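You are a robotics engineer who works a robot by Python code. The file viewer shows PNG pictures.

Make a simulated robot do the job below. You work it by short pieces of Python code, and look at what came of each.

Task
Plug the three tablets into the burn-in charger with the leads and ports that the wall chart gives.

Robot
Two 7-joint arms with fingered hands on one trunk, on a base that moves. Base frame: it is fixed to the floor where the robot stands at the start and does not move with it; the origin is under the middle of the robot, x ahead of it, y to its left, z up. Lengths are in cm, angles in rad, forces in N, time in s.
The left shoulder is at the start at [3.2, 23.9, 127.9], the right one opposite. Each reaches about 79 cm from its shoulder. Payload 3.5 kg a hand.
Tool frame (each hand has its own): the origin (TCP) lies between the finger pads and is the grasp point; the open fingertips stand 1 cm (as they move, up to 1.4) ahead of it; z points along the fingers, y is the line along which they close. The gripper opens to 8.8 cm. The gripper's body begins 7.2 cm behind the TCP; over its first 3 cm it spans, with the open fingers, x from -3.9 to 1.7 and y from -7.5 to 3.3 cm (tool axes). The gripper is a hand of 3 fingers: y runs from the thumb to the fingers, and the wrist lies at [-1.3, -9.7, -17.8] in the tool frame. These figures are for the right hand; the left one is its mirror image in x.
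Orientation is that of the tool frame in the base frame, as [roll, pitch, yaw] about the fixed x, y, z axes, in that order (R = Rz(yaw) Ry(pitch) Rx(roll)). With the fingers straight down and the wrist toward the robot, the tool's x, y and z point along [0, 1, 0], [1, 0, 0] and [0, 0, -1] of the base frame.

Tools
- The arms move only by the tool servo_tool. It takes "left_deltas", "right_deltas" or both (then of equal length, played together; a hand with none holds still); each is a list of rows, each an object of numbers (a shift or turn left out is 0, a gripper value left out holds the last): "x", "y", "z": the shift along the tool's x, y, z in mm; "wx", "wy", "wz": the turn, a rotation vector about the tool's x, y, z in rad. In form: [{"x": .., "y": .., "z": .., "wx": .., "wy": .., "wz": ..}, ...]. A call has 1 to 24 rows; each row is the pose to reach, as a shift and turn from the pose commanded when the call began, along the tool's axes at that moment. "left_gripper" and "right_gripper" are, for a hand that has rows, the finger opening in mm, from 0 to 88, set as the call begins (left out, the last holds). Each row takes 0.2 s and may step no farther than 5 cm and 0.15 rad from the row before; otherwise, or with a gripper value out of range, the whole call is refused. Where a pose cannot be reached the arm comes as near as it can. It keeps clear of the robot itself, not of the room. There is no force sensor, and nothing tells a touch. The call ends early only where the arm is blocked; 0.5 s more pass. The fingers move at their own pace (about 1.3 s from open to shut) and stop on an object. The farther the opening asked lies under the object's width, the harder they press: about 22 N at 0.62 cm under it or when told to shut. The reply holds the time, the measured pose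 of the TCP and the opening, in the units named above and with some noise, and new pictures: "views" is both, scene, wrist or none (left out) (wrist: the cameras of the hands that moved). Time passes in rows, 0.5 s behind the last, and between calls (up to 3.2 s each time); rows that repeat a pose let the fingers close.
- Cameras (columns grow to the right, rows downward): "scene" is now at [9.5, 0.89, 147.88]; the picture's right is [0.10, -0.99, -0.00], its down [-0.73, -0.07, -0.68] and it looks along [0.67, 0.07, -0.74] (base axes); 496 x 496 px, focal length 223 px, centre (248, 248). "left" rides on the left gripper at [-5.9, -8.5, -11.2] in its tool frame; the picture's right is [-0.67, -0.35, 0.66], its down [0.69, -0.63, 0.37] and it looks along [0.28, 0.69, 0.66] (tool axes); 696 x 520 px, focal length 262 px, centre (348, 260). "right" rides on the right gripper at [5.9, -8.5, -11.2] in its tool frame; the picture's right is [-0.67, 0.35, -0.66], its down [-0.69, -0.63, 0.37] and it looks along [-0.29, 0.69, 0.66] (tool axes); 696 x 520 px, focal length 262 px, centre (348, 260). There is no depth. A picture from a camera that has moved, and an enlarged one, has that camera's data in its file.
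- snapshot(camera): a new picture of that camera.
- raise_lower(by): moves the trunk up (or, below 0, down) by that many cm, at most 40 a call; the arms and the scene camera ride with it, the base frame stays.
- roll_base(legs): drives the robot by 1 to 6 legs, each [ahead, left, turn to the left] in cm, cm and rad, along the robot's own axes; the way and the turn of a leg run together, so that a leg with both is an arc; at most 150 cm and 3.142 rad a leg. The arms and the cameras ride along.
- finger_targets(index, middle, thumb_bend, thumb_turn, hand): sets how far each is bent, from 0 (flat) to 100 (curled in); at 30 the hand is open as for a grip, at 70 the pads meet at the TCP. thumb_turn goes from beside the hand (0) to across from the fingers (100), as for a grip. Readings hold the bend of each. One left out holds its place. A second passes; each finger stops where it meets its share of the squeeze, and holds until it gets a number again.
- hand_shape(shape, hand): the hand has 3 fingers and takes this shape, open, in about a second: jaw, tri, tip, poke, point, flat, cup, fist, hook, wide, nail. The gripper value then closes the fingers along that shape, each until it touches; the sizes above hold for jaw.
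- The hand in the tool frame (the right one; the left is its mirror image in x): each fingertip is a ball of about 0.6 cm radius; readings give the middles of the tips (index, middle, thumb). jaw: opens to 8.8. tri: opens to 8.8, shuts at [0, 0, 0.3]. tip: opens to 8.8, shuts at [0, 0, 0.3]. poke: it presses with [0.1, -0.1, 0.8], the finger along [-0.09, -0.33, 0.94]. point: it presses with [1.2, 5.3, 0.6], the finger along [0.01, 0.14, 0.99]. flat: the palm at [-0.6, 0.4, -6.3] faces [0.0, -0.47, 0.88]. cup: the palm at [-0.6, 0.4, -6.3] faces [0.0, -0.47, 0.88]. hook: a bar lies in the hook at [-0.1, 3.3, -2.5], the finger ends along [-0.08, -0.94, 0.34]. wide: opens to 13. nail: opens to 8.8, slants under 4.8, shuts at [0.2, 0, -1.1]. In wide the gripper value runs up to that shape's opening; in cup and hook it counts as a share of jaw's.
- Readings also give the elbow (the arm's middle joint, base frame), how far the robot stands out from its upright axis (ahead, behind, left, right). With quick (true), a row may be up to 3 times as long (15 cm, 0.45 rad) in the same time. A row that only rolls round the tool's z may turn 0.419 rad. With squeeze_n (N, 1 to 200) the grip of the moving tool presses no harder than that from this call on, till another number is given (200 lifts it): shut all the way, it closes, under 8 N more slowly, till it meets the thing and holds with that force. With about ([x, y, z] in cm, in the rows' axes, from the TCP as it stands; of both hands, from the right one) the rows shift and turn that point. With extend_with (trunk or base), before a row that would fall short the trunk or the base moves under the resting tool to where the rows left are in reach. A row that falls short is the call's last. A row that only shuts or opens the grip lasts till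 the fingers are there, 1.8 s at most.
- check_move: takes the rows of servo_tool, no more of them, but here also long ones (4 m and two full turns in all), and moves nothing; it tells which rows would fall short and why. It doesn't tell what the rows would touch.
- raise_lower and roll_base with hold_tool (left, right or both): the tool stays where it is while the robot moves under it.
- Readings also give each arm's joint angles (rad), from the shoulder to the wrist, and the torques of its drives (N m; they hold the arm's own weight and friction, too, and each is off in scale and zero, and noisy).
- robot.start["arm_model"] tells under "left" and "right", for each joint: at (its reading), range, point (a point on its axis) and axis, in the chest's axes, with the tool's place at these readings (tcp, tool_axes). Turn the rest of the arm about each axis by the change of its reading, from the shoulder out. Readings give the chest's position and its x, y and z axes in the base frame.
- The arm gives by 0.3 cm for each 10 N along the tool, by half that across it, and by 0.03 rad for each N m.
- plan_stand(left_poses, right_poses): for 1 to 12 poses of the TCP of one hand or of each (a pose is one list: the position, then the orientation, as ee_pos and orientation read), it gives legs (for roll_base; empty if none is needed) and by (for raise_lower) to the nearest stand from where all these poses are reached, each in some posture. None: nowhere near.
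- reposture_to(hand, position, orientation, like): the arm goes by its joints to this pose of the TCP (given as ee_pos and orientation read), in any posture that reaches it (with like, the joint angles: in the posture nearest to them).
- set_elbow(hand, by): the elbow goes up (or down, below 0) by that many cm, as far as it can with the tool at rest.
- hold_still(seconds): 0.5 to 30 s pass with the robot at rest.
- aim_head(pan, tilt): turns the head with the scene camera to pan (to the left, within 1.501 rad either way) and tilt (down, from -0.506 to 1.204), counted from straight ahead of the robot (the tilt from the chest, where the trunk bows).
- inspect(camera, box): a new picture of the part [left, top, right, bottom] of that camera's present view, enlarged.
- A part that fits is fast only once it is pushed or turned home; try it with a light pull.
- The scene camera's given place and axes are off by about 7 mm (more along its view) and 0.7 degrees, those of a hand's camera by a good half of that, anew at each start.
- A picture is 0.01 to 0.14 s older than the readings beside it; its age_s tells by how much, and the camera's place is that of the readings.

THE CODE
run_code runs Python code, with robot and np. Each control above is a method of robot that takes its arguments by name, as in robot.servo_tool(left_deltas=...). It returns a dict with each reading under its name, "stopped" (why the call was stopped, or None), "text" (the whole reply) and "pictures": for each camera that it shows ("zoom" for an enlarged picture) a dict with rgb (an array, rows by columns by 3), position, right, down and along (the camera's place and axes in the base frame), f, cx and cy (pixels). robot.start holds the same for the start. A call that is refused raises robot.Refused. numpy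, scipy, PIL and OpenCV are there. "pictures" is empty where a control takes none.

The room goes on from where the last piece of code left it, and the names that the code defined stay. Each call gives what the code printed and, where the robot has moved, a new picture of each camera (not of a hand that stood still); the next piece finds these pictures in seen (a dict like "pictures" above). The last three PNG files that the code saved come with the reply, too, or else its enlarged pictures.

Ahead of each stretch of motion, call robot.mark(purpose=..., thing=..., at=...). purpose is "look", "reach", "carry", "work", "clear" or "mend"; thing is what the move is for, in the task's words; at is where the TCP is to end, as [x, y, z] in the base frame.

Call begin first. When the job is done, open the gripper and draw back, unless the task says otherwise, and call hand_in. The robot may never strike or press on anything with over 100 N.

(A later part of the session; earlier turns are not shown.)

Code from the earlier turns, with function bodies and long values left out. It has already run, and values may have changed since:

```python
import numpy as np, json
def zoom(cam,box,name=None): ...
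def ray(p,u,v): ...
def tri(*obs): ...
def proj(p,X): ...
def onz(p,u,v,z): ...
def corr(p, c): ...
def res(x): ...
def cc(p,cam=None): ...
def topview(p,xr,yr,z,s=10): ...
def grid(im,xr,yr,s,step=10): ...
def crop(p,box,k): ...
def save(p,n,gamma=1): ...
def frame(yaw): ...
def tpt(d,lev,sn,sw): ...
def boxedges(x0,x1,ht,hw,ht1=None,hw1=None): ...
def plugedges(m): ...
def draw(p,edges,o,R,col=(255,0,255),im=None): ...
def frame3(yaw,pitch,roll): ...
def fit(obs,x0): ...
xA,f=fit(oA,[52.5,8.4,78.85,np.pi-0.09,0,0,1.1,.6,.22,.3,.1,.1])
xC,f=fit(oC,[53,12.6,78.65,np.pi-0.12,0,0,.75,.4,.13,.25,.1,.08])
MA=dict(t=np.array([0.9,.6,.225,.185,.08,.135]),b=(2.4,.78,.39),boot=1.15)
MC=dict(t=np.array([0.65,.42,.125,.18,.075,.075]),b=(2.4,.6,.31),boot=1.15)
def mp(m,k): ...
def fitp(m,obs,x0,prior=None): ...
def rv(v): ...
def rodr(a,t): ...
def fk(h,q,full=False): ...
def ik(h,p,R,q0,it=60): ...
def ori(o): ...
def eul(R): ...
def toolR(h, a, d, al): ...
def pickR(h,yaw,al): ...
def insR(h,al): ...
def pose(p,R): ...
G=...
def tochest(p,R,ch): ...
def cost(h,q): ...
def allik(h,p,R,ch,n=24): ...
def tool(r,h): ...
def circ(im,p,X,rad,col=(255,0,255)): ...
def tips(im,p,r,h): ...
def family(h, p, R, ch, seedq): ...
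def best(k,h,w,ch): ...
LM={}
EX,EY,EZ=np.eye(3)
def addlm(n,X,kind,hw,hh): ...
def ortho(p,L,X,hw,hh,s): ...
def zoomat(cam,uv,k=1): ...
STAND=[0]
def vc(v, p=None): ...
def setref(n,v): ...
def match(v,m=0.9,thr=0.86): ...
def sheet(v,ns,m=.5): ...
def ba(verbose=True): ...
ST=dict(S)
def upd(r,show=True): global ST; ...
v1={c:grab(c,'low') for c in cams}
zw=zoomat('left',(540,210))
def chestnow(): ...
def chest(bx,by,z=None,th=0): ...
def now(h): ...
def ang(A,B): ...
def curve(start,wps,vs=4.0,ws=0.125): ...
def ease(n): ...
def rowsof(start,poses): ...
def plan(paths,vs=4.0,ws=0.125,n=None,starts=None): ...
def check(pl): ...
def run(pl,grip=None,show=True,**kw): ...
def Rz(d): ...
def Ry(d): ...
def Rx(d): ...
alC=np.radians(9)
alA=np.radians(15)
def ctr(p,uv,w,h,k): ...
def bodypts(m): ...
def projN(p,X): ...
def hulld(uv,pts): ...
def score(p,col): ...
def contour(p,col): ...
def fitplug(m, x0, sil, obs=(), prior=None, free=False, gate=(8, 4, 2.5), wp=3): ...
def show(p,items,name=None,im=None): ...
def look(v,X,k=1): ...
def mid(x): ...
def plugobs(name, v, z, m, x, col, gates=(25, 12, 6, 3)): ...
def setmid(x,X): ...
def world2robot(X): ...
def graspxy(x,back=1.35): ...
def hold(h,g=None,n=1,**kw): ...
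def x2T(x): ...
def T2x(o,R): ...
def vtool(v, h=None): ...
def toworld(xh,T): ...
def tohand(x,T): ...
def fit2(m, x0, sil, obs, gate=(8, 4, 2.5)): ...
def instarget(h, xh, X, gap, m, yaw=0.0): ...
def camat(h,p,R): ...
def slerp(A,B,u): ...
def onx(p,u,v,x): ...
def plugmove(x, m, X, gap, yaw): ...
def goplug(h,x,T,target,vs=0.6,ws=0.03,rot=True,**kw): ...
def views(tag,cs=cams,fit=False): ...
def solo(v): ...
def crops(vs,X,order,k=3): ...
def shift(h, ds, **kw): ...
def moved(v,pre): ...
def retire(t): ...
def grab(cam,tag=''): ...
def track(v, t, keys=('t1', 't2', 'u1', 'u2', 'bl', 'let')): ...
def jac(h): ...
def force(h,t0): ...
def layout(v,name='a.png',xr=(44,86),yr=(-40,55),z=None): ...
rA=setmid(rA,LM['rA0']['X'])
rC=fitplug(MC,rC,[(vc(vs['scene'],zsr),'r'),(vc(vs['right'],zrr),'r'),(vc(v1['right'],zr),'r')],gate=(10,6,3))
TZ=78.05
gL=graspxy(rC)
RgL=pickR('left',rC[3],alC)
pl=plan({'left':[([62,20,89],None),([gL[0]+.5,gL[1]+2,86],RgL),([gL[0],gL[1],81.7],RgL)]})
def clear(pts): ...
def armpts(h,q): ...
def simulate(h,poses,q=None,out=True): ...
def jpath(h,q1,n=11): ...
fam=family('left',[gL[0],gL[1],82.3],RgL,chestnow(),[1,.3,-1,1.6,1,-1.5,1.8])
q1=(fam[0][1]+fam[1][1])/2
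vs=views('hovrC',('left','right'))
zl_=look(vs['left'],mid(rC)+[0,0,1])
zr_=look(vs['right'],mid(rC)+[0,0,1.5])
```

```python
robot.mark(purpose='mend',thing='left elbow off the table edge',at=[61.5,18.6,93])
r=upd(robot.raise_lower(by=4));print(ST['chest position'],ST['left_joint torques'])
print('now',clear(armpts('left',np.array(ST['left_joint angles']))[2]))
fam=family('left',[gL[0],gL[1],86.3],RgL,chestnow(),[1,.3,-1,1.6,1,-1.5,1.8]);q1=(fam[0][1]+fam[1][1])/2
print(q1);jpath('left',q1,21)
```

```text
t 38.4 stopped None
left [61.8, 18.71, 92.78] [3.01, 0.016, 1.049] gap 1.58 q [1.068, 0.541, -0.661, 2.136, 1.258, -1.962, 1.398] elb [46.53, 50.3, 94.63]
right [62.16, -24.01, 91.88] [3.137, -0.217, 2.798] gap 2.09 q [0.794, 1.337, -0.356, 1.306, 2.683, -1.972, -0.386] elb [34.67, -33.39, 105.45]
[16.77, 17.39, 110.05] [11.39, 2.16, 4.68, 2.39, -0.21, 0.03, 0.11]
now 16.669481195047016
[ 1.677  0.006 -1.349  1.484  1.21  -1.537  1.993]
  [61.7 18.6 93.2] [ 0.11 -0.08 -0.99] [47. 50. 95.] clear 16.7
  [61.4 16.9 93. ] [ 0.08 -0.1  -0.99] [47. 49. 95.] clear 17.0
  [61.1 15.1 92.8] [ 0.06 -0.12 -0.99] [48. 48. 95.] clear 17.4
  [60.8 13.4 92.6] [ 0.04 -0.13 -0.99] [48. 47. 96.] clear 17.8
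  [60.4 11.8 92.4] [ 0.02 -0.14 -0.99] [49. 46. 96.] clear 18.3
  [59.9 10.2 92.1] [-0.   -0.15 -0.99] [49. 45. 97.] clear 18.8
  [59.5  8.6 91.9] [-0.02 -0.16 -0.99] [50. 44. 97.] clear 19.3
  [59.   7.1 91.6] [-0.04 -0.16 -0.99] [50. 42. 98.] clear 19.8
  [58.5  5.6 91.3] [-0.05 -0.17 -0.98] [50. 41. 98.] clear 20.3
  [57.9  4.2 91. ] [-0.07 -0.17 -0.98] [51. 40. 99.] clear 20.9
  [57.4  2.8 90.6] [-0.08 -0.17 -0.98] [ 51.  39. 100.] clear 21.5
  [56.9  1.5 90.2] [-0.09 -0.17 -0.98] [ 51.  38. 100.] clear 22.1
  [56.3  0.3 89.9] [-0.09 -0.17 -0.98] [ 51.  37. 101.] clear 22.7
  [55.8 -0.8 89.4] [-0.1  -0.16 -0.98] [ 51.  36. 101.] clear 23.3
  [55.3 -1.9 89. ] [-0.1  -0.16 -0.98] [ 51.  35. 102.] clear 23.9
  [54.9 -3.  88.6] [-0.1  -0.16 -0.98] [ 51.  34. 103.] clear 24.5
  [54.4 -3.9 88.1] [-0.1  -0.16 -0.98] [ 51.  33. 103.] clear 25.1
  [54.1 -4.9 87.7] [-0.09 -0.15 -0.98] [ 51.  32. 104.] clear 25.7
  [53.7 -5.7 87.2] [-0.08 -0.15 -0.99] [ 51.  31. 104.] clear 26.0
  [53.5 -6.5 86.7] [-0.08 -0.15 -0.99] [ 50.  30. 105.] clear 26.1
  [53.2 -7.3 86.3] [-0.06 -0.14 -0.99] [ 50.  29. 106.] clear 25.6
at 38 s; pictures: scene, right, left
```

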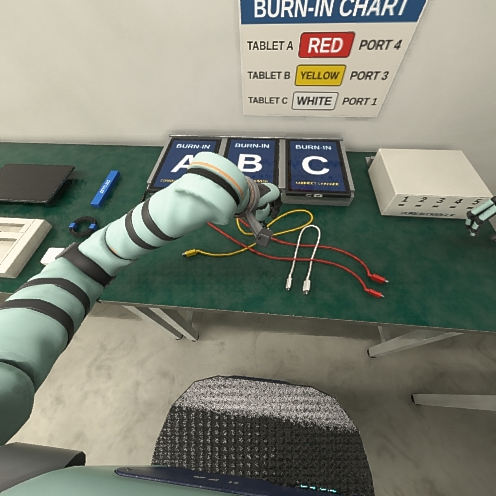

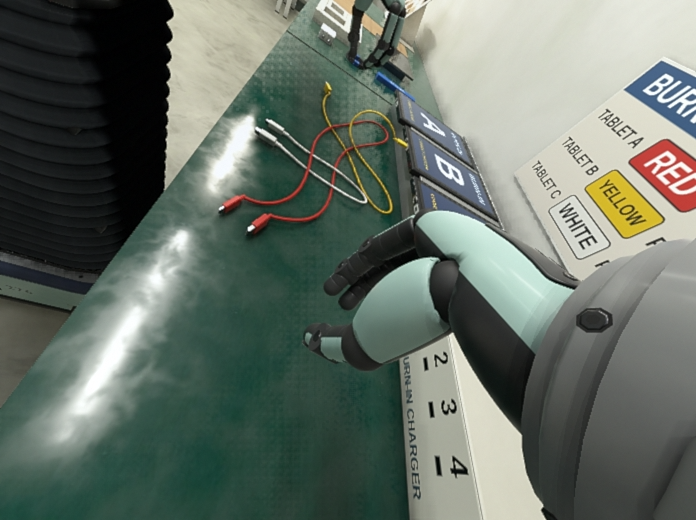

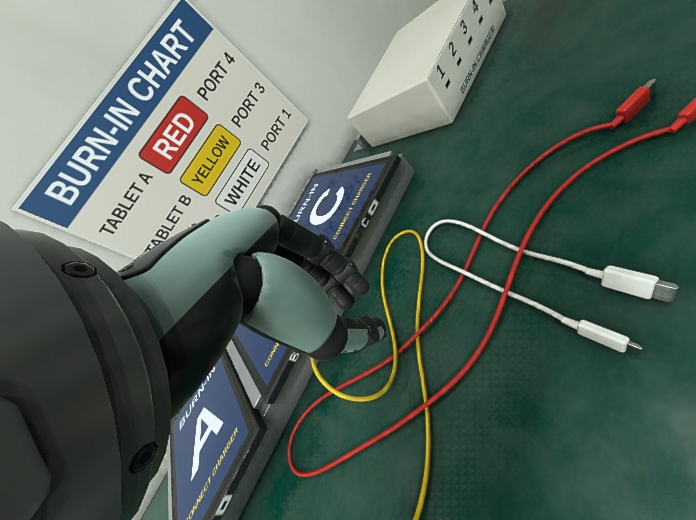

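```python
pl=plan({'left':[([gL[0]+1,gL[1]+4,86.5],RgL),([gL[0],gL[1],81.7],RgL)]});check(pl)
res=simulate('left',pl[1]['left']+[(np.r_[gL[:2],79.15],RgL)])
qg=res[-1][0]
pA=np.array([78.9,46.6,82.6]);RA=insR('left',alC)
pl2=plan({'left':[([54,-5,88],None),([62,25,92],slerp(RgL,RA,.4)),([70,46,86],RA),(pA,RA)]},starts={'left':(np.r_[gL[:2],79.15],RgL)})
print('carry');_=simulate('left',pl2[1]['left'],q=qg)
G['wC']=[78.9,5.6,82.6];G['wA']=[77.2,-17.9,82.6]
for k,h in (('wC','left'),('wA','right'),('yA','right')):
    for w in (0,1):
        b=best(k,h,w,chestnow());print(k,w,None if b is None else (round(b[0],2),b[1].round(2),b[2][3].round(0)))
```

```text
9 rows: every row is in reach
left fingertips at the last pose, as now bent (base frame): [[54.2, -8.0, 81.6], [54.8, -6.7, 81.5], [51.8, -6.3, 81.6]]
  [ 1.09  0.49 -0.7   2.11  1.24 -1.99  1.45] [47. 48. 95.] clear 16.5 err 0.000
  [ 1.13  0.41 -0.76  2.07  1.23 -2.04  1.55] [48. 46. 95.] clear 16.6 err 0.000
  [ 1.17  0.3  -0.82  2.01  1.2  -2.07  1.64] [48. 42. 95.] clear 16.5 err 0.000
  [ 1.19  0.2  -0.87  1.92  1.16 -2.07  1.7 ] [48. 39. 94.] clear 16.4 err 0.000
  [ 1.21  0.1  -0.92  1.82  1.1  -2.03  1.74] [48. 36. 94.] clear 16.2 err 0.000
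  [ 1.22  0.   -0.96  1.69  1.04 -1.96  1.75] [47. 33. 94.] clear 16.1 err 0.000
  [ 1.23 -0.08 -1.01  1.56  0.96 -1.86  1.75] [46. 30. 94.] clear 16.1 err 0.000
  [ 1.23 -0.12 -1.06  1.47  0.89 -1.77  1.73] [45. 29. 94.] clear 16.0 err 0.000
  [ 1.23 -0.14 -1.09  1.42  0.86 -1.72  1.72] [45. 29. 94.] clear 15.9 err 0.000
  [ 1.2  -0.14 -1.13  1.38  0.81 -1.63  1.71] [44. 29. 93.] clear 14.9 err 0.000
  [ 1.2  -0.14 -1.13  1.38  0.81 -1.63  1.71] [44. 29. 93.] clear 14.9 err 0.000
carry
  [ 1.22 -0.14 -1.09  1.42  0.85 -1.71  1.72] [45. 29. 94.] clear 15.7 err 0.000
  [ 1.2  -0.04 -0.85  1.68  1.12 -2.06  1.88] [46. 32. 94.] clear 15.7 err 0.000
  [ 1.02  0.21 -0.58  1.95  1.46 -2.25  2.08] [46. 41. 91.] clear 12.8 err 0.000
  [ 0.88  0.48 -0.28  1.97  1.77 -2.24  2.13] [43. 50. 90.] clear 12.9 err 0.000
  [ 0.77  0.62 -0.1   1.83  1.99 -2.17  2.21] [41. 56. 91.] clear 14.2 err 0.000
  [ 0.68  0.72  0.02  1.63  2.15 -2.12  2.29] [38. 59. 91.] clear 15.0 err 0.000
  [ 0.65  0.75  0.06  1.39  2.24 -2.07  2.39] [37. 60. 91.] clear 14.2 err 0.000
  [ 0.89  0.68  0.04  0.85  2.16 -2.04  2.29] [43. 57. 94.] clear 14.2 err 0.000
  [ 1.17  0.61  0.21  0.31  1.84 -2.    1.99] [ 48.  53. 100.] clear 14.6 err 0.029
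wC 0 (np.float64(0.86), array([ 1.24,  0.53, -1.14,  1.6 ,  2.  , -1.29, -0.18]), array([49., 48., 98.]))
wC 1 (np.float64(0.62), array([ 1.36,  0.22, -1.02,  0.65,  2.17, -0.91,  2.26]), array([50., 38., 99.]))
wA 0 (np.float64(0.57), array([ 0.56,  0.4 , -0.28,  1.95,  1.85, -2.1 ,  0.21]), array([ 35., -16.,  84.]))
wA 1 None
yA 0 (np.float64(0.45), array([ 1.58,  0.05, -1.47,  1.3 ,  1.06, -1.32,  2.03]), array([ 50.,   4., 103.]))
yA 1 None
at 38 s; pictures: scene
```

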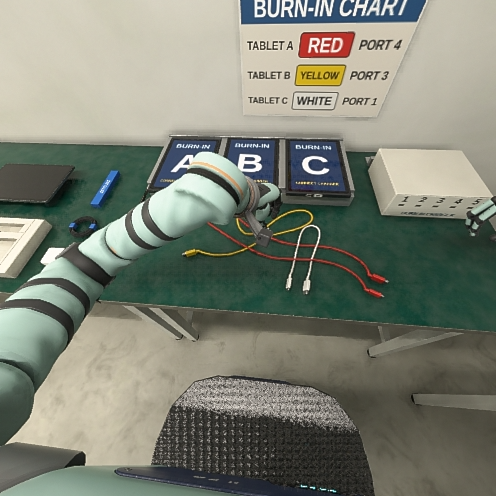

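```python
robot.mark(purpose='reach',thing='red lead, small plug',at=[float(gL[0]),float(gL[1]),79.15])
r=run(pl);print(ST['left_fingertips'])
vs=views('hovrC',('left','right'))
zl_=look(vs['left'],mid(rC)+[0,0,1]);zr_=look(vs['right'],mid(rC)+[0,0,1.5])
print(plugobs('rC0',vs['left'],zl_,MC,rC,'r'),plugobs('rC0',vs['right'],zr_,MC,rC,'r'))
for v in vs.values(): solo(v)
print(vtool(vs['left'])[0],gL)
save(np.hstack([tips(show(vc(vs[c],z),[(MC,rC)]),vc(vs[c],z),ST,'left') for c,z in (('left',zl_),('right',zr_))]),'a.png',.8)
```

```text
t 41.2 stopped None
left [53.18, -6.89, 82.14] [3.139, 0.156, 1.147] gap 1.58 q [1.431, -0.054, -1.264, 1.456, 1.016, -1.618, 1.894] elb [47.72, 29.73, 98.89]
right [61.93, -24.0, 92.07] [3.137, -0.212, 2.8] gap 2.09 q [0.792, 1.337, -0.356, 1.309, 2.679, -1.97, -0.384] elb [34.49, -33.33, 105.54]
[[-0.53, 1.39, 0.35], [0.9, 1.34, 0.32], [-0.02, -1.54, 0.3]]
matches {'left': 12, 'right': 14}
(array([-2.3, -3.6]), 289, np.float64(0.87)) (array([-0.3,  3.1]), 228, np.float64(0.78))
[53.048 -6.865 82.125] [53.497 -7.078 78.63 ]
at 41 s; pictures: scene, left, a.png
```

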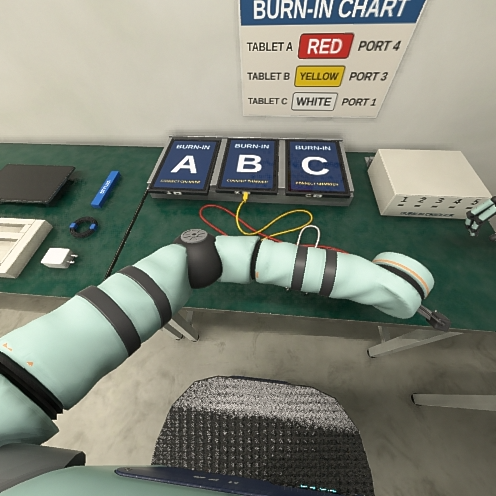

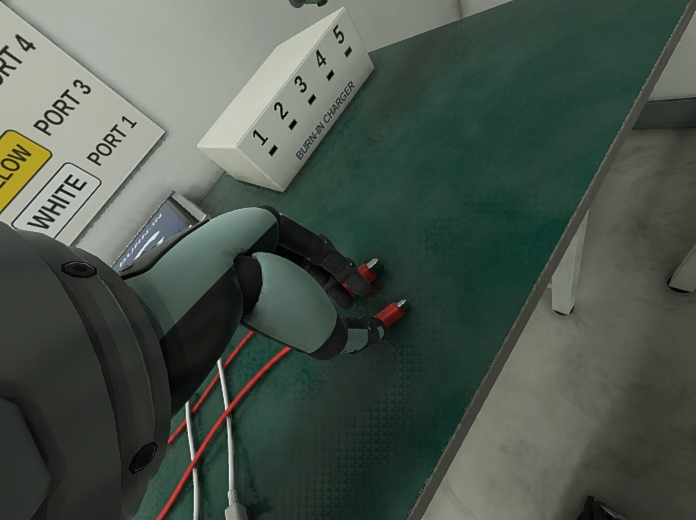

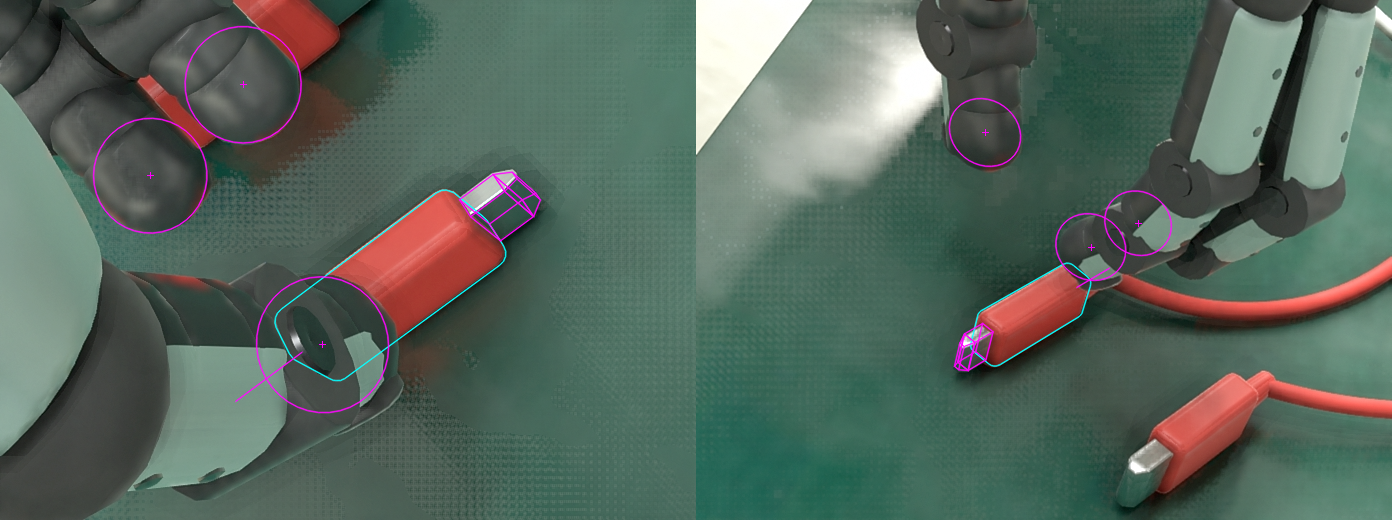

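```python
def goto(h,p,R,T=None,via=(),vs_=0.9,**kw):
    T=T or now(h);return run(plan({h:list(via)+[(p,R)]},vs=vs_,starts={h:T}),**kw)
g=rC[:3]-frame3(*rC[3:])[:,0]*1.35;g[2]=rC[2]+.53;print(g)
r=goto('left',g,RgL,vtool(vs['left']),via=[(g+[0,0,1.6],RgL)]);print(ST['left_fingertips'])
vs=views('downrC',('left','right'))
zl_=look(vs['left'],mid(rC));zr_=look(vs['right'],mid(rC)+[0,0,.5])
print(plugobs('rC0',vs['left'],zl_,MC,rC,'r'),plugobs('rC0',vs['right'],zr_,MC,rC,'r'))
for v in vs.values(): solo(v)
print(vtool(vs['left'])[0],g,tohand(rC,vtool(vs['left'])))
save(np.hstack([tips(show(vc(vs[c],z),[(MC,rC)]),vc(vs[c],z),ST,'left') for c,z in (('left',zl_),('right',zr_))]),'a.png',.8)
```

```text
[53.5   -7.078 79.169]
t 42.5 stopped None
left [53.63, -7.14, 79.18] [3.139, 0.156, 1.148] gap 1.59 q [1.51, -0.047, -1.41, 1.393, 1.016, -1.45, 1.941] elb [48.2, 29.09, 100.56]
right [61.9, -24.0, 92.07] [3.137, -0.212, 2.8] gap 2.09 q [0.794, 1.34, -0.354, 1.311, 2.681, -1.97, -0.382] elb [34.42, -33.3, 105.57]
[[-0.53, 1.39, 0.35], [0.9, 1.34, 0.32], [-0.02, -1.54, 0.3]]
matches {'left': 11, 'right': 14}
(array([ 2.3, -3.5]), 340, np.float64(0.93)) (array([-0.1,  2.7]), 244, np.float64(0.92))
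[53.615 -7.171 79.244] [53.5   -7.078 79.169] [-1.204 -0.134  0.8    3.133 -0.148 -3.125]
at 42 s; pictures: scene, left, a.png
```

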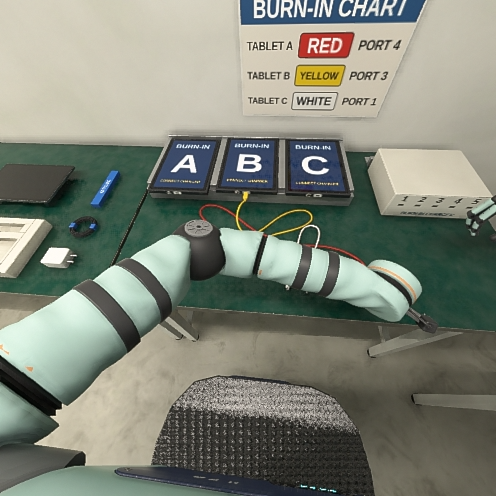

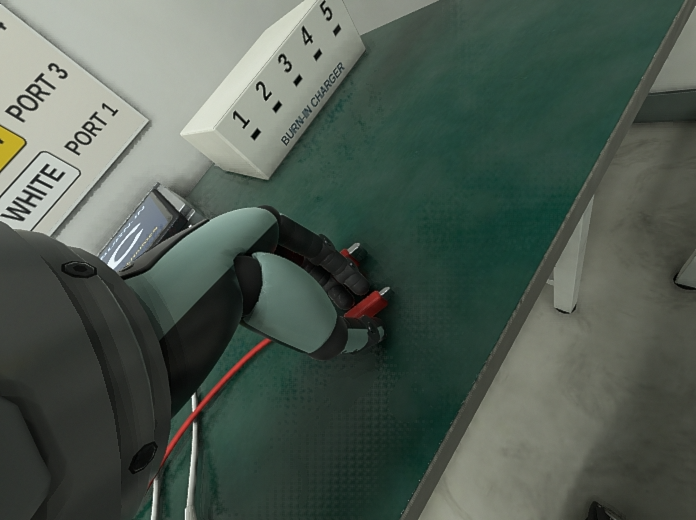

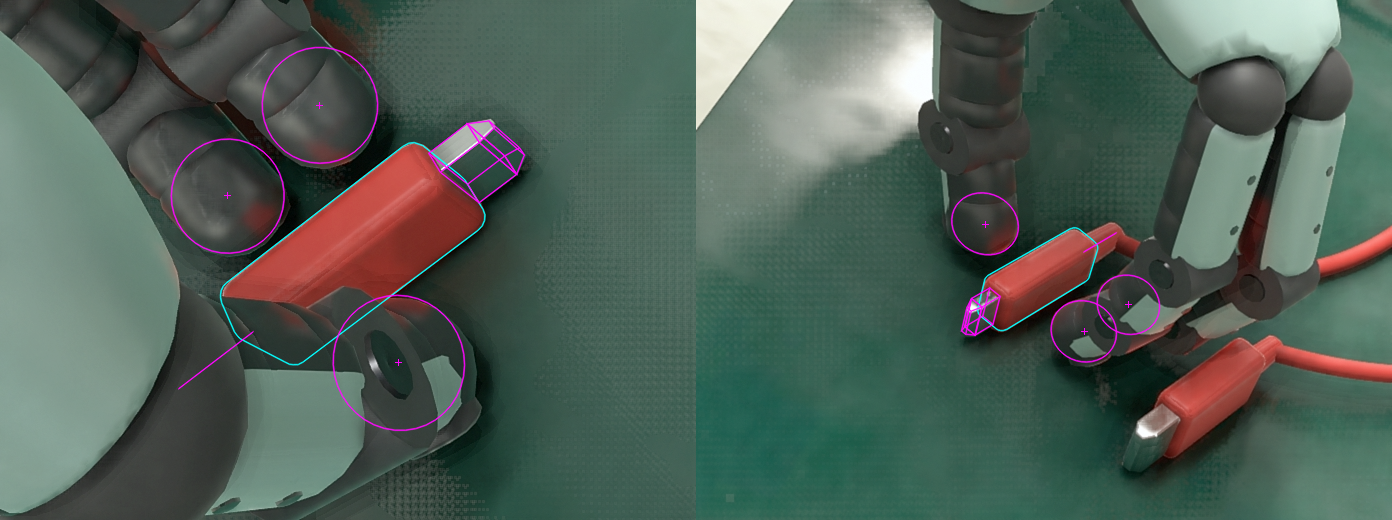

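```python
r=upd(robot.servo_tool(left_deltas=[dict(z=0.8)],left_gripper=0));print(ST['left_fingertips'])
r=hold('left') if ST['left_finger_gap']>0.7 else r
vs=views('shutrC',('left','right'))
x0=rC.copy()
a_,b_=crops(vs,rC[:3],('left','right'))
save(np.hstack([show(a_,[(MC,x0)]),show(b_,[(MC,x0)])]),'a.png',.7)
p0,R0L=now('left');RA=insR('left',alC)
pl=plan({'left':[(p0+[0,1,4],R0L),([56,6,90],slerp(R0L,RA,.2)),([62.5,28,93],slerp(R0L,RA,.65))]});check(pl);_=simulate('left',pl[1]['left'])
```

```text
t 43.6 stopped None
left [53.73, -7.26, 79.02] [-3.141, 0.154, 1.154] gap 0.07 q [1.539, -0.047, -1.438, 1.384, 1.033, -1.424, 1.96] elb [48.78, 28.93, 101.19]
right [61.94, -23.99, 92.06] [3.137, -0.212, 2.8] gap 2.09 q [0.792, 1.337, -0.356, 1.309, 2.679, -1.97, -0.384] elb [34.61, -33.35, 105.31]
[[-0.53, 0.43, 0.45], [0.91, 0.69, 0.24], [0.01, -0.87, 0.35]]
matches {'left': 12, 'right': 14}
14 rows: every row is in reach
left fingertips at the last pose, as now bent (base frame): [[63.0, 27.6, 92.5], [62.0, 28.4, 91.7], [61.9, 27.8, 93.4]]
  [ 1.57 -0.02 -1.41  1.42  1.08 -1.46  1.96] [ 49.  29. 102.] clear 20.5 err 0.000
  [ 1.59  0.05 -1.35  1.52  1.16 -1.53  2.01] [ 50.  31. 103.] clear 23.5 err 0.000
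  [ 1.58  0.18 -1.29  1.66  1.26 -1.58  2.11] [ 51.  34. 104.] clear 25.6 err 0.000
  [ 1.55  0.32 -1.23  1.79  1.34 -1.6   2.17] [ 52.  39. 104.] clear 26.4 err 0.000
  [ 1.51  0.46 -1.17  1.89  1.41 -1.59  2.22] [ 52.  43. 105.] clear 26.5 err 0.000
  [ 1.46  0.57 -1.12  1.95  1.48 -1.56  2.25] [ 51.  47. 104.] clear 26.4 err 0.000
  [ 1.4   0.68 -1.07  1.99  1.54 -1.52  2.26] [ 50.  50. 104.] clear 26.2 err 0.000
  [ 1.35  0.78 -1.02  2.01  1.61 -1.47  2.26] [ 49.  53. 104.] clear 26.1 err 0.000
  [ 1.3   0.87 -0.96  2.02  1.69 -1.42  2.25] [ 48.  56. 104.] clear 26.1 err 0.000
  [ 1.24  0.95 -0.92  2.01  1.78 -1.37  2.24] [ 46.  59. 104.] clear 26.1 err 0.000
  [ 1.19  1.03 -0.87  1.98  1.87 -1.33  2.21] [ 44.  61. 104.] clear 26.3 err 0.000
  [ 1.13  1.09 -0.83  1.95  1.96 -1.3   2.19] [ 43.  62. 104.] clear 26.6 err 0.000
  [ 1.1   1.12 -0.81  1.92  2.03 -1.28  2.18] [ 42.  63. 104.] clear 26.7 err 0.000
  [ 1.08  1.14 -0.8   1.9   2.06 -1.27  2.17] [ 41.  64. 104.] clear 26.7 err 0.000
  [ 1.08  1.14 -0.8   1.9   2.06 -1.27  2.17] [ 41.  64. 104.] clear 26.7 err 0.000
at 44 s; pictures: scene, left, a.png
```

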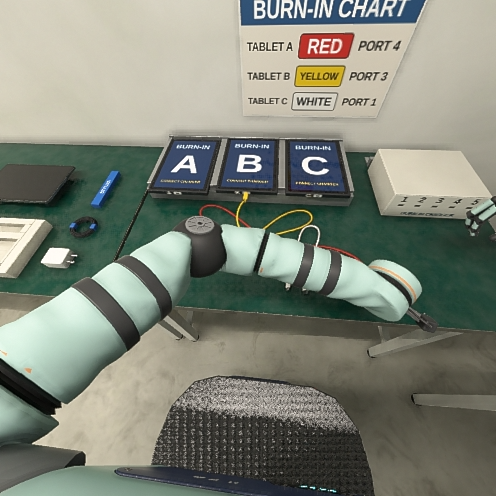

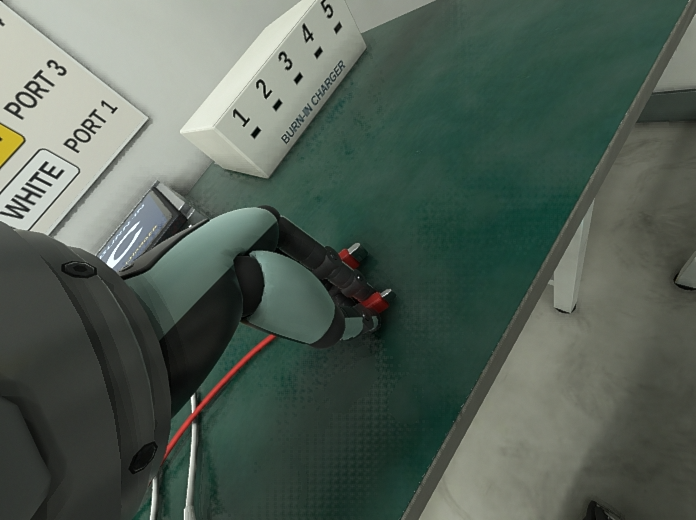

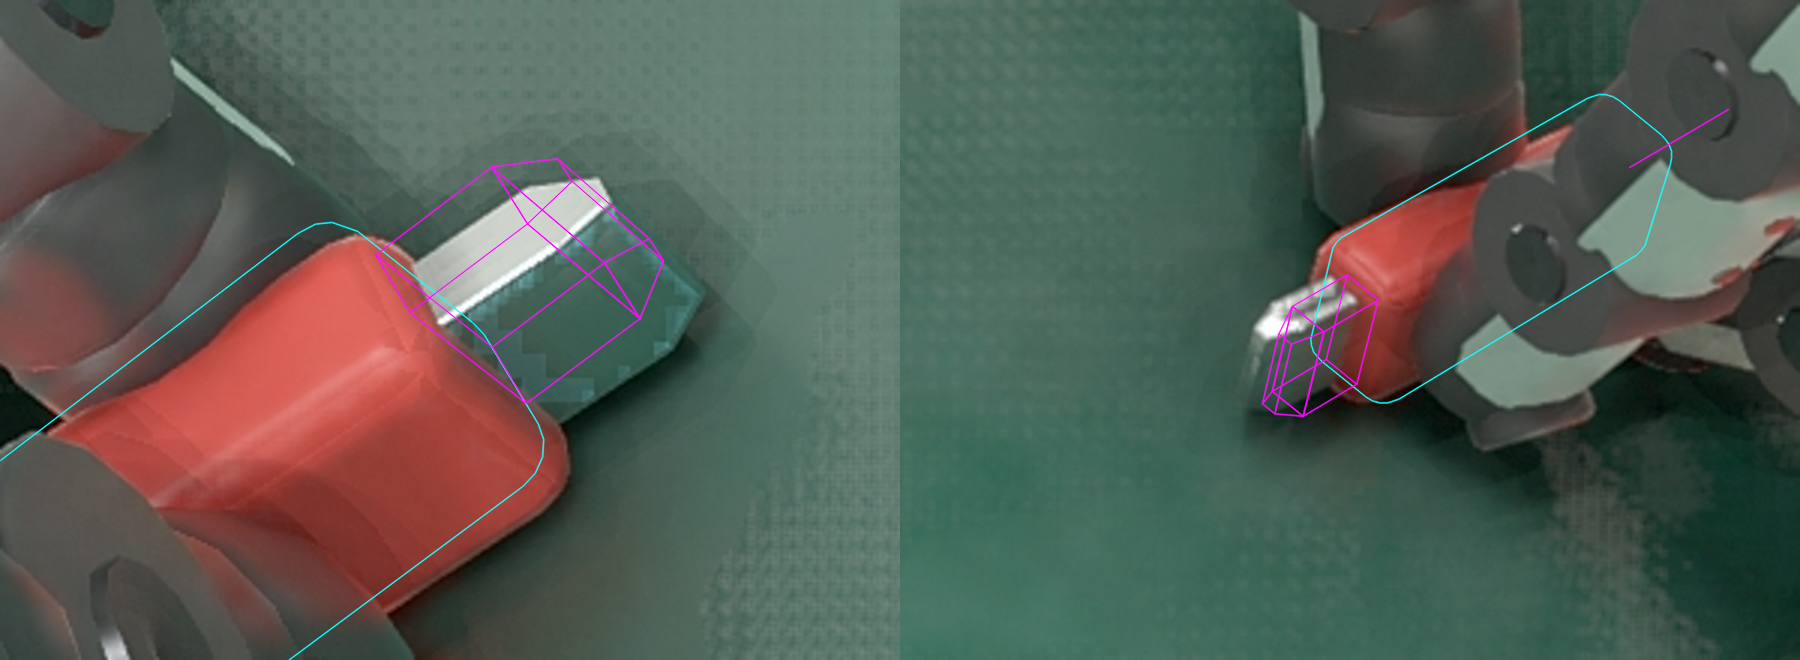

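```python
ob=[(a_,(2,-1,1),611,201),(a_,(2,1,1),599,178),(a_,(1,1,1),525,188),(a_,(1,-1,1),560,246),(a_,(2,-1,-1),706,290),(a_,(1,-1,-1),671,350),(b_,(2,1,1),366,335)]
x,pp=fit2(MC,rC,[(a_,'r'),(b_,'r')],ob);xh=tohand(x,vtool(vs['left']));print(x,xh)
robot.mark(purpose='carry',thing='red lead, small plug to tablet A',at=[75,46.5,82.6])
r=run(pl)
r=upd(robot.roll_base(legs=[[4,0,0]]));print(ST['robot x, y, heading'],ST['chest position'],ST['left_fingertips'])
STAND[0]=2
vs=views('carry');layout(vs['scene'])
```

```text
n [113, 64] rms [1.0, 0.74] pts [[-1, 2], [-2, 2], [1, 0], [0, 0], [-2, 0], [1, -1], [1, 1]] shift [-0.007  0.003  0.006]
[52.838 -8.315 78.61  -2.051 -0.006 -0.009] [-1.227 -0.311  0.552 -3.078 -0.147  3.125]
t 47.7 stopped None
left [62.39, 28.2, 92.98] [-2.002, 0.465, 2.645] gap 0.0 q [1.143, 1.189, -0.883, 1.92, 2.08, -1.199, 2.145] elb [41.06, 64.57, 105.89]
right [61.93, -23.96, 92.09] [3.137, -0.212, 2.8] gap 2.09 q [0.792, 1.342, -0.353, 1.307, 2.686, -1.974, -0.384] elb [34.61, -33.41, 105.44]
t 49.1 stopped None
left [66.48, 28.31, 92.86] [-2.002, 0.465, 2.645] gap 0.0 q [1.143, 1.19, -0.881, 1.922, 2.08, -1.199, 2.147] elb [45.19, 64.52, 106.01]
right [66.1, -23.92, 92.09] [3.137, -0.212, 2.8] gap 2.09 q [0.791, 1.344, -0.351, 1.311, 2.686, -1.972, -0.384] elb [38.7, -33.46, 105.5]
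[17.33, 17.56, -0.001] [20.79, 17.53, 109.99] [[-0.53, 0.43, 0.45], [0.92, 0.6, 0.13], [-0.03, -0.76, 0.3]]
matches {'scene': 20, 'left': 9, 'right': 13}
at 49 s; pictures: scene, right, left, a.png
```

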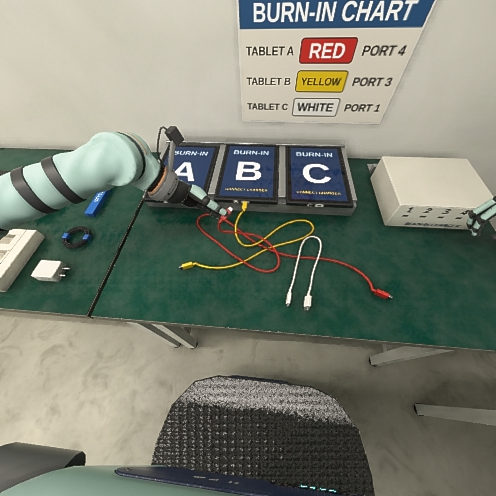

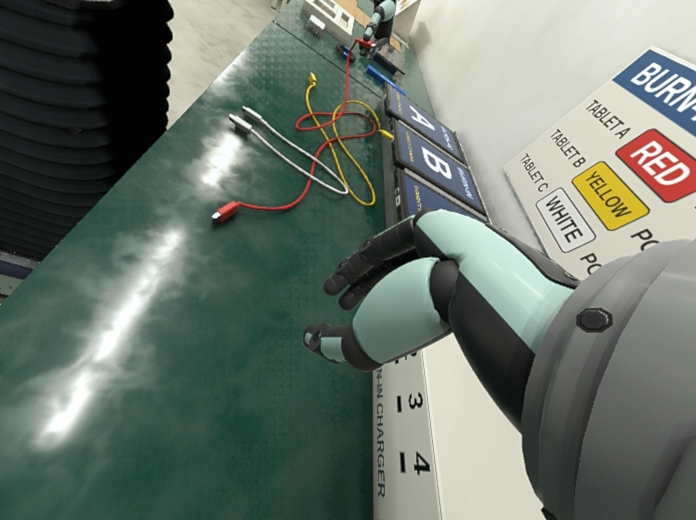

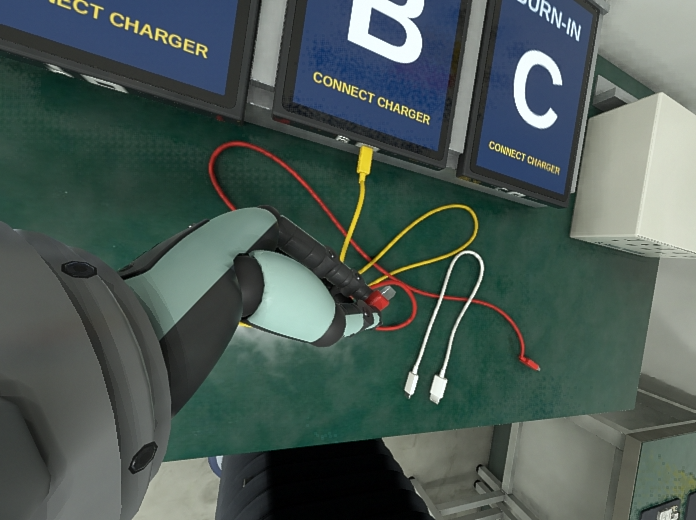

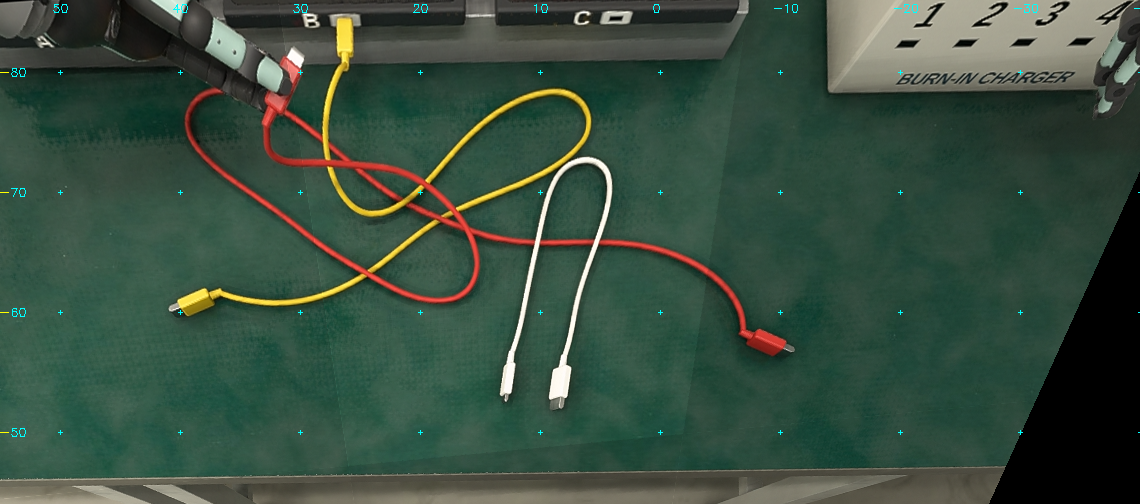

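```python
ba()
wA=np.r_[xA[:6]];wC=np.r_[xC[:6]]
zs_=look(vs['scene'],[54,10.4,78.8]);zr_=look(vs['right'],[54,10.4,78.8]);zl_=look(vs['left'],[54,10.4,78.8])
sil=[(vc(vs['scene'],zs_),'w'),(vc(vs['left'],zl_),'w')]
wA=fitplug(MA,wA,sil+[(vc(v1['left'],zw),'w')],gate=(25,15,8,4,2.5));print(wA)
wC=fitplug(MC,wC,sil+[(vc(v1['left'],zw),'w')],gate=(25,15,8,4,2.5));print(wC)
save(np.hstack([show(vc(vs[c],z),[(MA,wA),(MC,wC)]) for c,z in (('left',zl_),('right',zr_))]),'a.png')
_=show(sil[0][0],[(MA,wA),(MC,wC)],'b.png')
```

```text
rms 0.69 views 55 stands {0: [0.005, 0.005, -0.0], 1: [-0.003, -0.0, -0.0], 2: [-0.016, -0.012, 0.0]}
scene [-0.451 -0.655 -0.408 -0.002 -0.009  0.001] sd [0.03 0.03 0.03]
left [-0.235  0.047 -0.373 -0.001 -0.001 -0.006] sd [0.02 0.03 0.02]
right [ 0.449 -0.038  0.093  0.004  0.001 -0.01 ] sd [0.02 0.02 0.03]
Aport [78.43 45.92 82.64] [0.04 0.04 0.02]
Bport [78.75 25.54 82.65] [0.04 0.04 0.02]
Cport [80.19  4.99 82.66] [0.03 0.03 0.02]
p1 [ 78.27 -17.09  82.7 ] [0.04 0.04 0.02]
p2 [ 78.33 -21.48  82.69] [0.04 0.03 0.02]
p3 [ 78.4  -25.88  82.69] [0.04 0.04 0.02]
p4 [ 78.47 -30.29  82.68] [0.04 0.04 0.03]
n [170, 276, 491] rms [np.float64(0.69), np.float64(0.87), np.float64(0.55)] pts []
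[52.567  8.721 79.051  2.984 -0.025 -0.484]
n [54, 244, 329] rms [np.float64(1.5), np.float64(1.0), np.float64(0.5)] pts []
[53.004 12.839 78.679  2.993 -0.013 -0.355]
at 49 s; pictures: a.png, b.png
```

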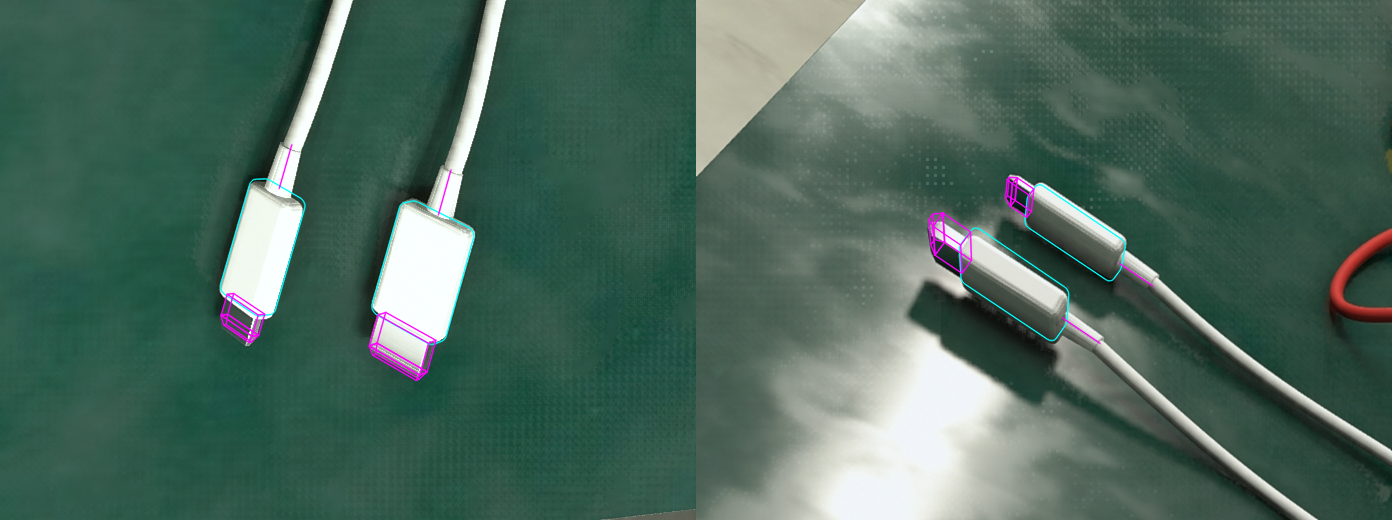

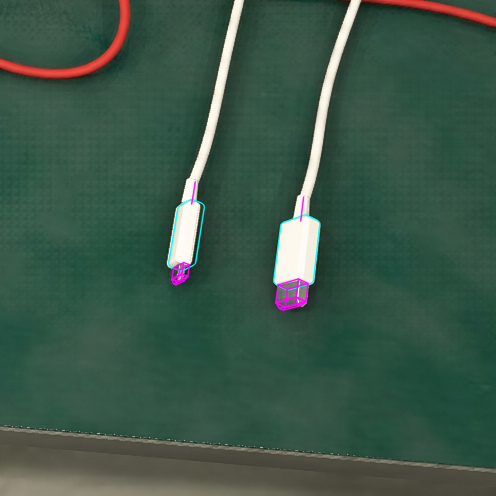

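```python
def pickT(h,x,al,lean):
    a=np.array([np.cos(x[3]),np.sin(x[3]),0]);return toolR(h,a,-rv(a*lean)@EZ,al)
XA=LM['Aport']['X']+[0,.055,0]
p1,R1=instarget('left',xh,XA,1.2,MC,0.005);print(p1,'\n',R1)
p0,R0L=now('left');RwA=pickT('right',wA,alA,np.radians(-18))
pl=plan({'left':[([69.5,41,90],slerp(R0L,R1,.8)),([72.5,46,84.5],R1),(p1,R1)],'right':[([57,-5,89],RwA),([54,7,85.5],RwA)]});check(pl)
for h in ('left','right'): print(h);_=simulate(h,pl[1][h])
c=camat('right',[54,7,85.5],RwA);print(c['position'],proj(c,XA),proj(c,LM['Cport']['X']))
```

```text
[75.264 46.325 82.418] 
 [[-0.986 -0.063  0.152]
 [-0.152  0.007 -0.988]
 [ 0.061 -0.998 -0.016]]
10 rows: every row is in reach
left fingertips at the last pose, as now bent (base frame): [[75.8, 45.9, 82.0], [74.4, 45.9, 81.9], [75.5, 46.0, 83.3]]
right fingertips at the last pose, as now bent (base frame): [[53.7, 8.7, 85.8], [55.0, 8.6, 85.4], [53.7, 5.5, 84.7]]
left
  [ 1.11  1.21 -0.87  1.9   2.13 -1.19  2.14] [ 45.  65. 106.] clear 27.8 err 0.000
  [ 1.07  1.25 -0.86  1.88  2.21 -1.18  2.13] [ 44.  66. 106.] clear 27.7 err 0.000
  [ 1.02  1.29 -0.84  1.84  2.3  -1.17  2.11] [ 42.  67. 106.] clear 26.8 err 0.000
  [ 0.98  1.32 -0.83  1.78  2.4  -1.18  2.1 ] [ 41.  67. 106.] clear 25.7 err 0.000
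  [ 0.94  1.33 -0.82  1.71  2.5  -1.2   2.09] [ 41.  68. 106.] clear 24.4 err 0.000
  [ 0.91  1.34 -0.82  1.62  2.6  -1.24  2.09] [ 40.  68. 106.] clear 22.9 err 0.000
  [ 0.88  1.31 -0.83  1.49  2.68 -1.3   2.06] [ 40.  68. 104.] clear 20.4 err 0.000
  [ 0.87  1.23 -0.85  1.31  2.74 -1.37  2.02] [ 41.  66. 103.] clear 17.1 err 0.000
  [ 0.92  1.14 -0.87  1.14  2.75 -1.44  2.  ] [ 43.  65. 101.] clear 15.2 err 0.000
  [ 0.95  1.08 -0.88  1.04  2.75 -1.48  1.99] [ 44.  64. 101.] clear 14.4 err 0.000
  [ 0.95  1.08 -0.88  1.04  2.75 -1.48  1.99] [ 44.  64. 101.] clear 14.4 err 0.000
right
  [ 0.74  1.34 -0.33  1.38  2.69 -1.92 -0.39] [ 38. -34. 105.] clear 27.6 err 0.000
  [ 0.65  1.35 -0.28  1.51  2.69 -1.84 -0.4 ] [ 37. -34. 104.] clear 27.0 err 0.000
  [ 0.57  1.33 -0.23  1.65  2.68 -1.74 -0.4 ] [ 36. -34. 103.] clear 26.0 err 0.000
  [ 0.51  1.29 -0.21  1.76  2.65 -1.66 -0.41] [ 35. -34. 102.] clear 24.5 err 0.000
  [ 0.48  1.24 -0.21  1.86  2.61 -1.59 -0.41] [ 35. -34. 100.] clear 22.7 err 0.000
  [ 0.48  1.16 -0.23  1.94  2.55 -1.52 -0.41] [ 35. -33.  98.] clear 20.7 err 0.000
  [ 0.49  1.11 -0.29  2.02  2.42 -1.43 -0.34] [ 36. -32.  97.] clear 19.3 err 0.000
  [ 0.53  1.04 -0.37  2.09  2.27 -1.36 -0.27] [ 37. -31.  95.] clear 17.7 err 0.000
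  [ 0.55  0.98 -0.43  2.11  2.17 -1.31 -0.22] [ 38. -29.  94.] clear 16.4 err 0.000
  [ 0.57  0.95 -0.46  2.12  2.12 -1.3  -0.19] [ 38. -29.  93.] clear 15.8 err 0.000
  [ 0.57  0.95 -0.46  2.12  2.12 -1.3  -0.19] [ 38. -29.  93.] clear 15.8 err 0.000
[49.49  -4.378 94.697] [445.053 243.624] [593.686 493.085]
at 49 s; pictures: scene
```

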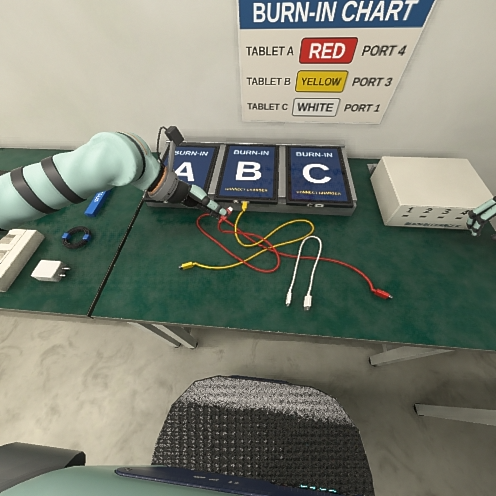

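```python
Rh=pickR('right',2.8,np.radians(12));ph=[55,4,86]
c=camat('right',ph,Rh);print(c['position'],proj(c,XA))
pl=plan({'left':[([69.5,41,90],slerp(R0L,R1,.8)),([72.5,46,84.5],R1),(p1,R1)],'right':[([58,-8,89],Rh),(ph,Rh)]},vs=3.2)
check(pl);print(min(r_[2] for r_ in simulate('right',pl[1]['right'],out=False)))
r=run(pl)
vs=views('preA')
x0=toworld(xh,vtool(vs['left']));print(x0)
a_,b_,c_=crops(vs,x0[:3]+[.6,0,0],('left','right','scene'))
for p,n in zip((a_,b_,c_),'abc'): save(p,n+'.png',.8)
```

```text
[49.019 -2.913 98.281] [452.646 154.551]
11 rows: every row is in reach
left fingertips at the last pose, as now bent (base frame): [[75.8, 45.9, 82.0], [74.4, 45.9, 81.9], [75.5, 46.0, 83.3]]
right fingertips at the last pose, as now bent (base frame): [[55.0, 5.8, 85.8], [56.3, 5.3, 85.5], [54.3, 2.5, 85.8]]
20.751932058741513
t 52.9 stopped None
left [75.37, 46.12, 82.63] [-1.585, -0.059, -2.984] gap 0.0 q [0.873, 1.038, -0.675, 1.072, 2.623, -1.548, 2.087] elb [43.41, 63.32, 98.84]
right [55.02, 4.15, 85.92] [-3.138, -0.211, 2.795] gap 2.09 q [0.731, 1.089, -0.56, 2.232, 1.915, -1.389, 0.295] elb [40.55, -29.98, 98.06]
matches {'scene': 17, 'left': 4, 'right': 5}
[76.461 45.828 82.955  0.007 -0.003 -1.574]
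at 53 s; pictures: scene, right, left, a.png, b.png, c.png
```

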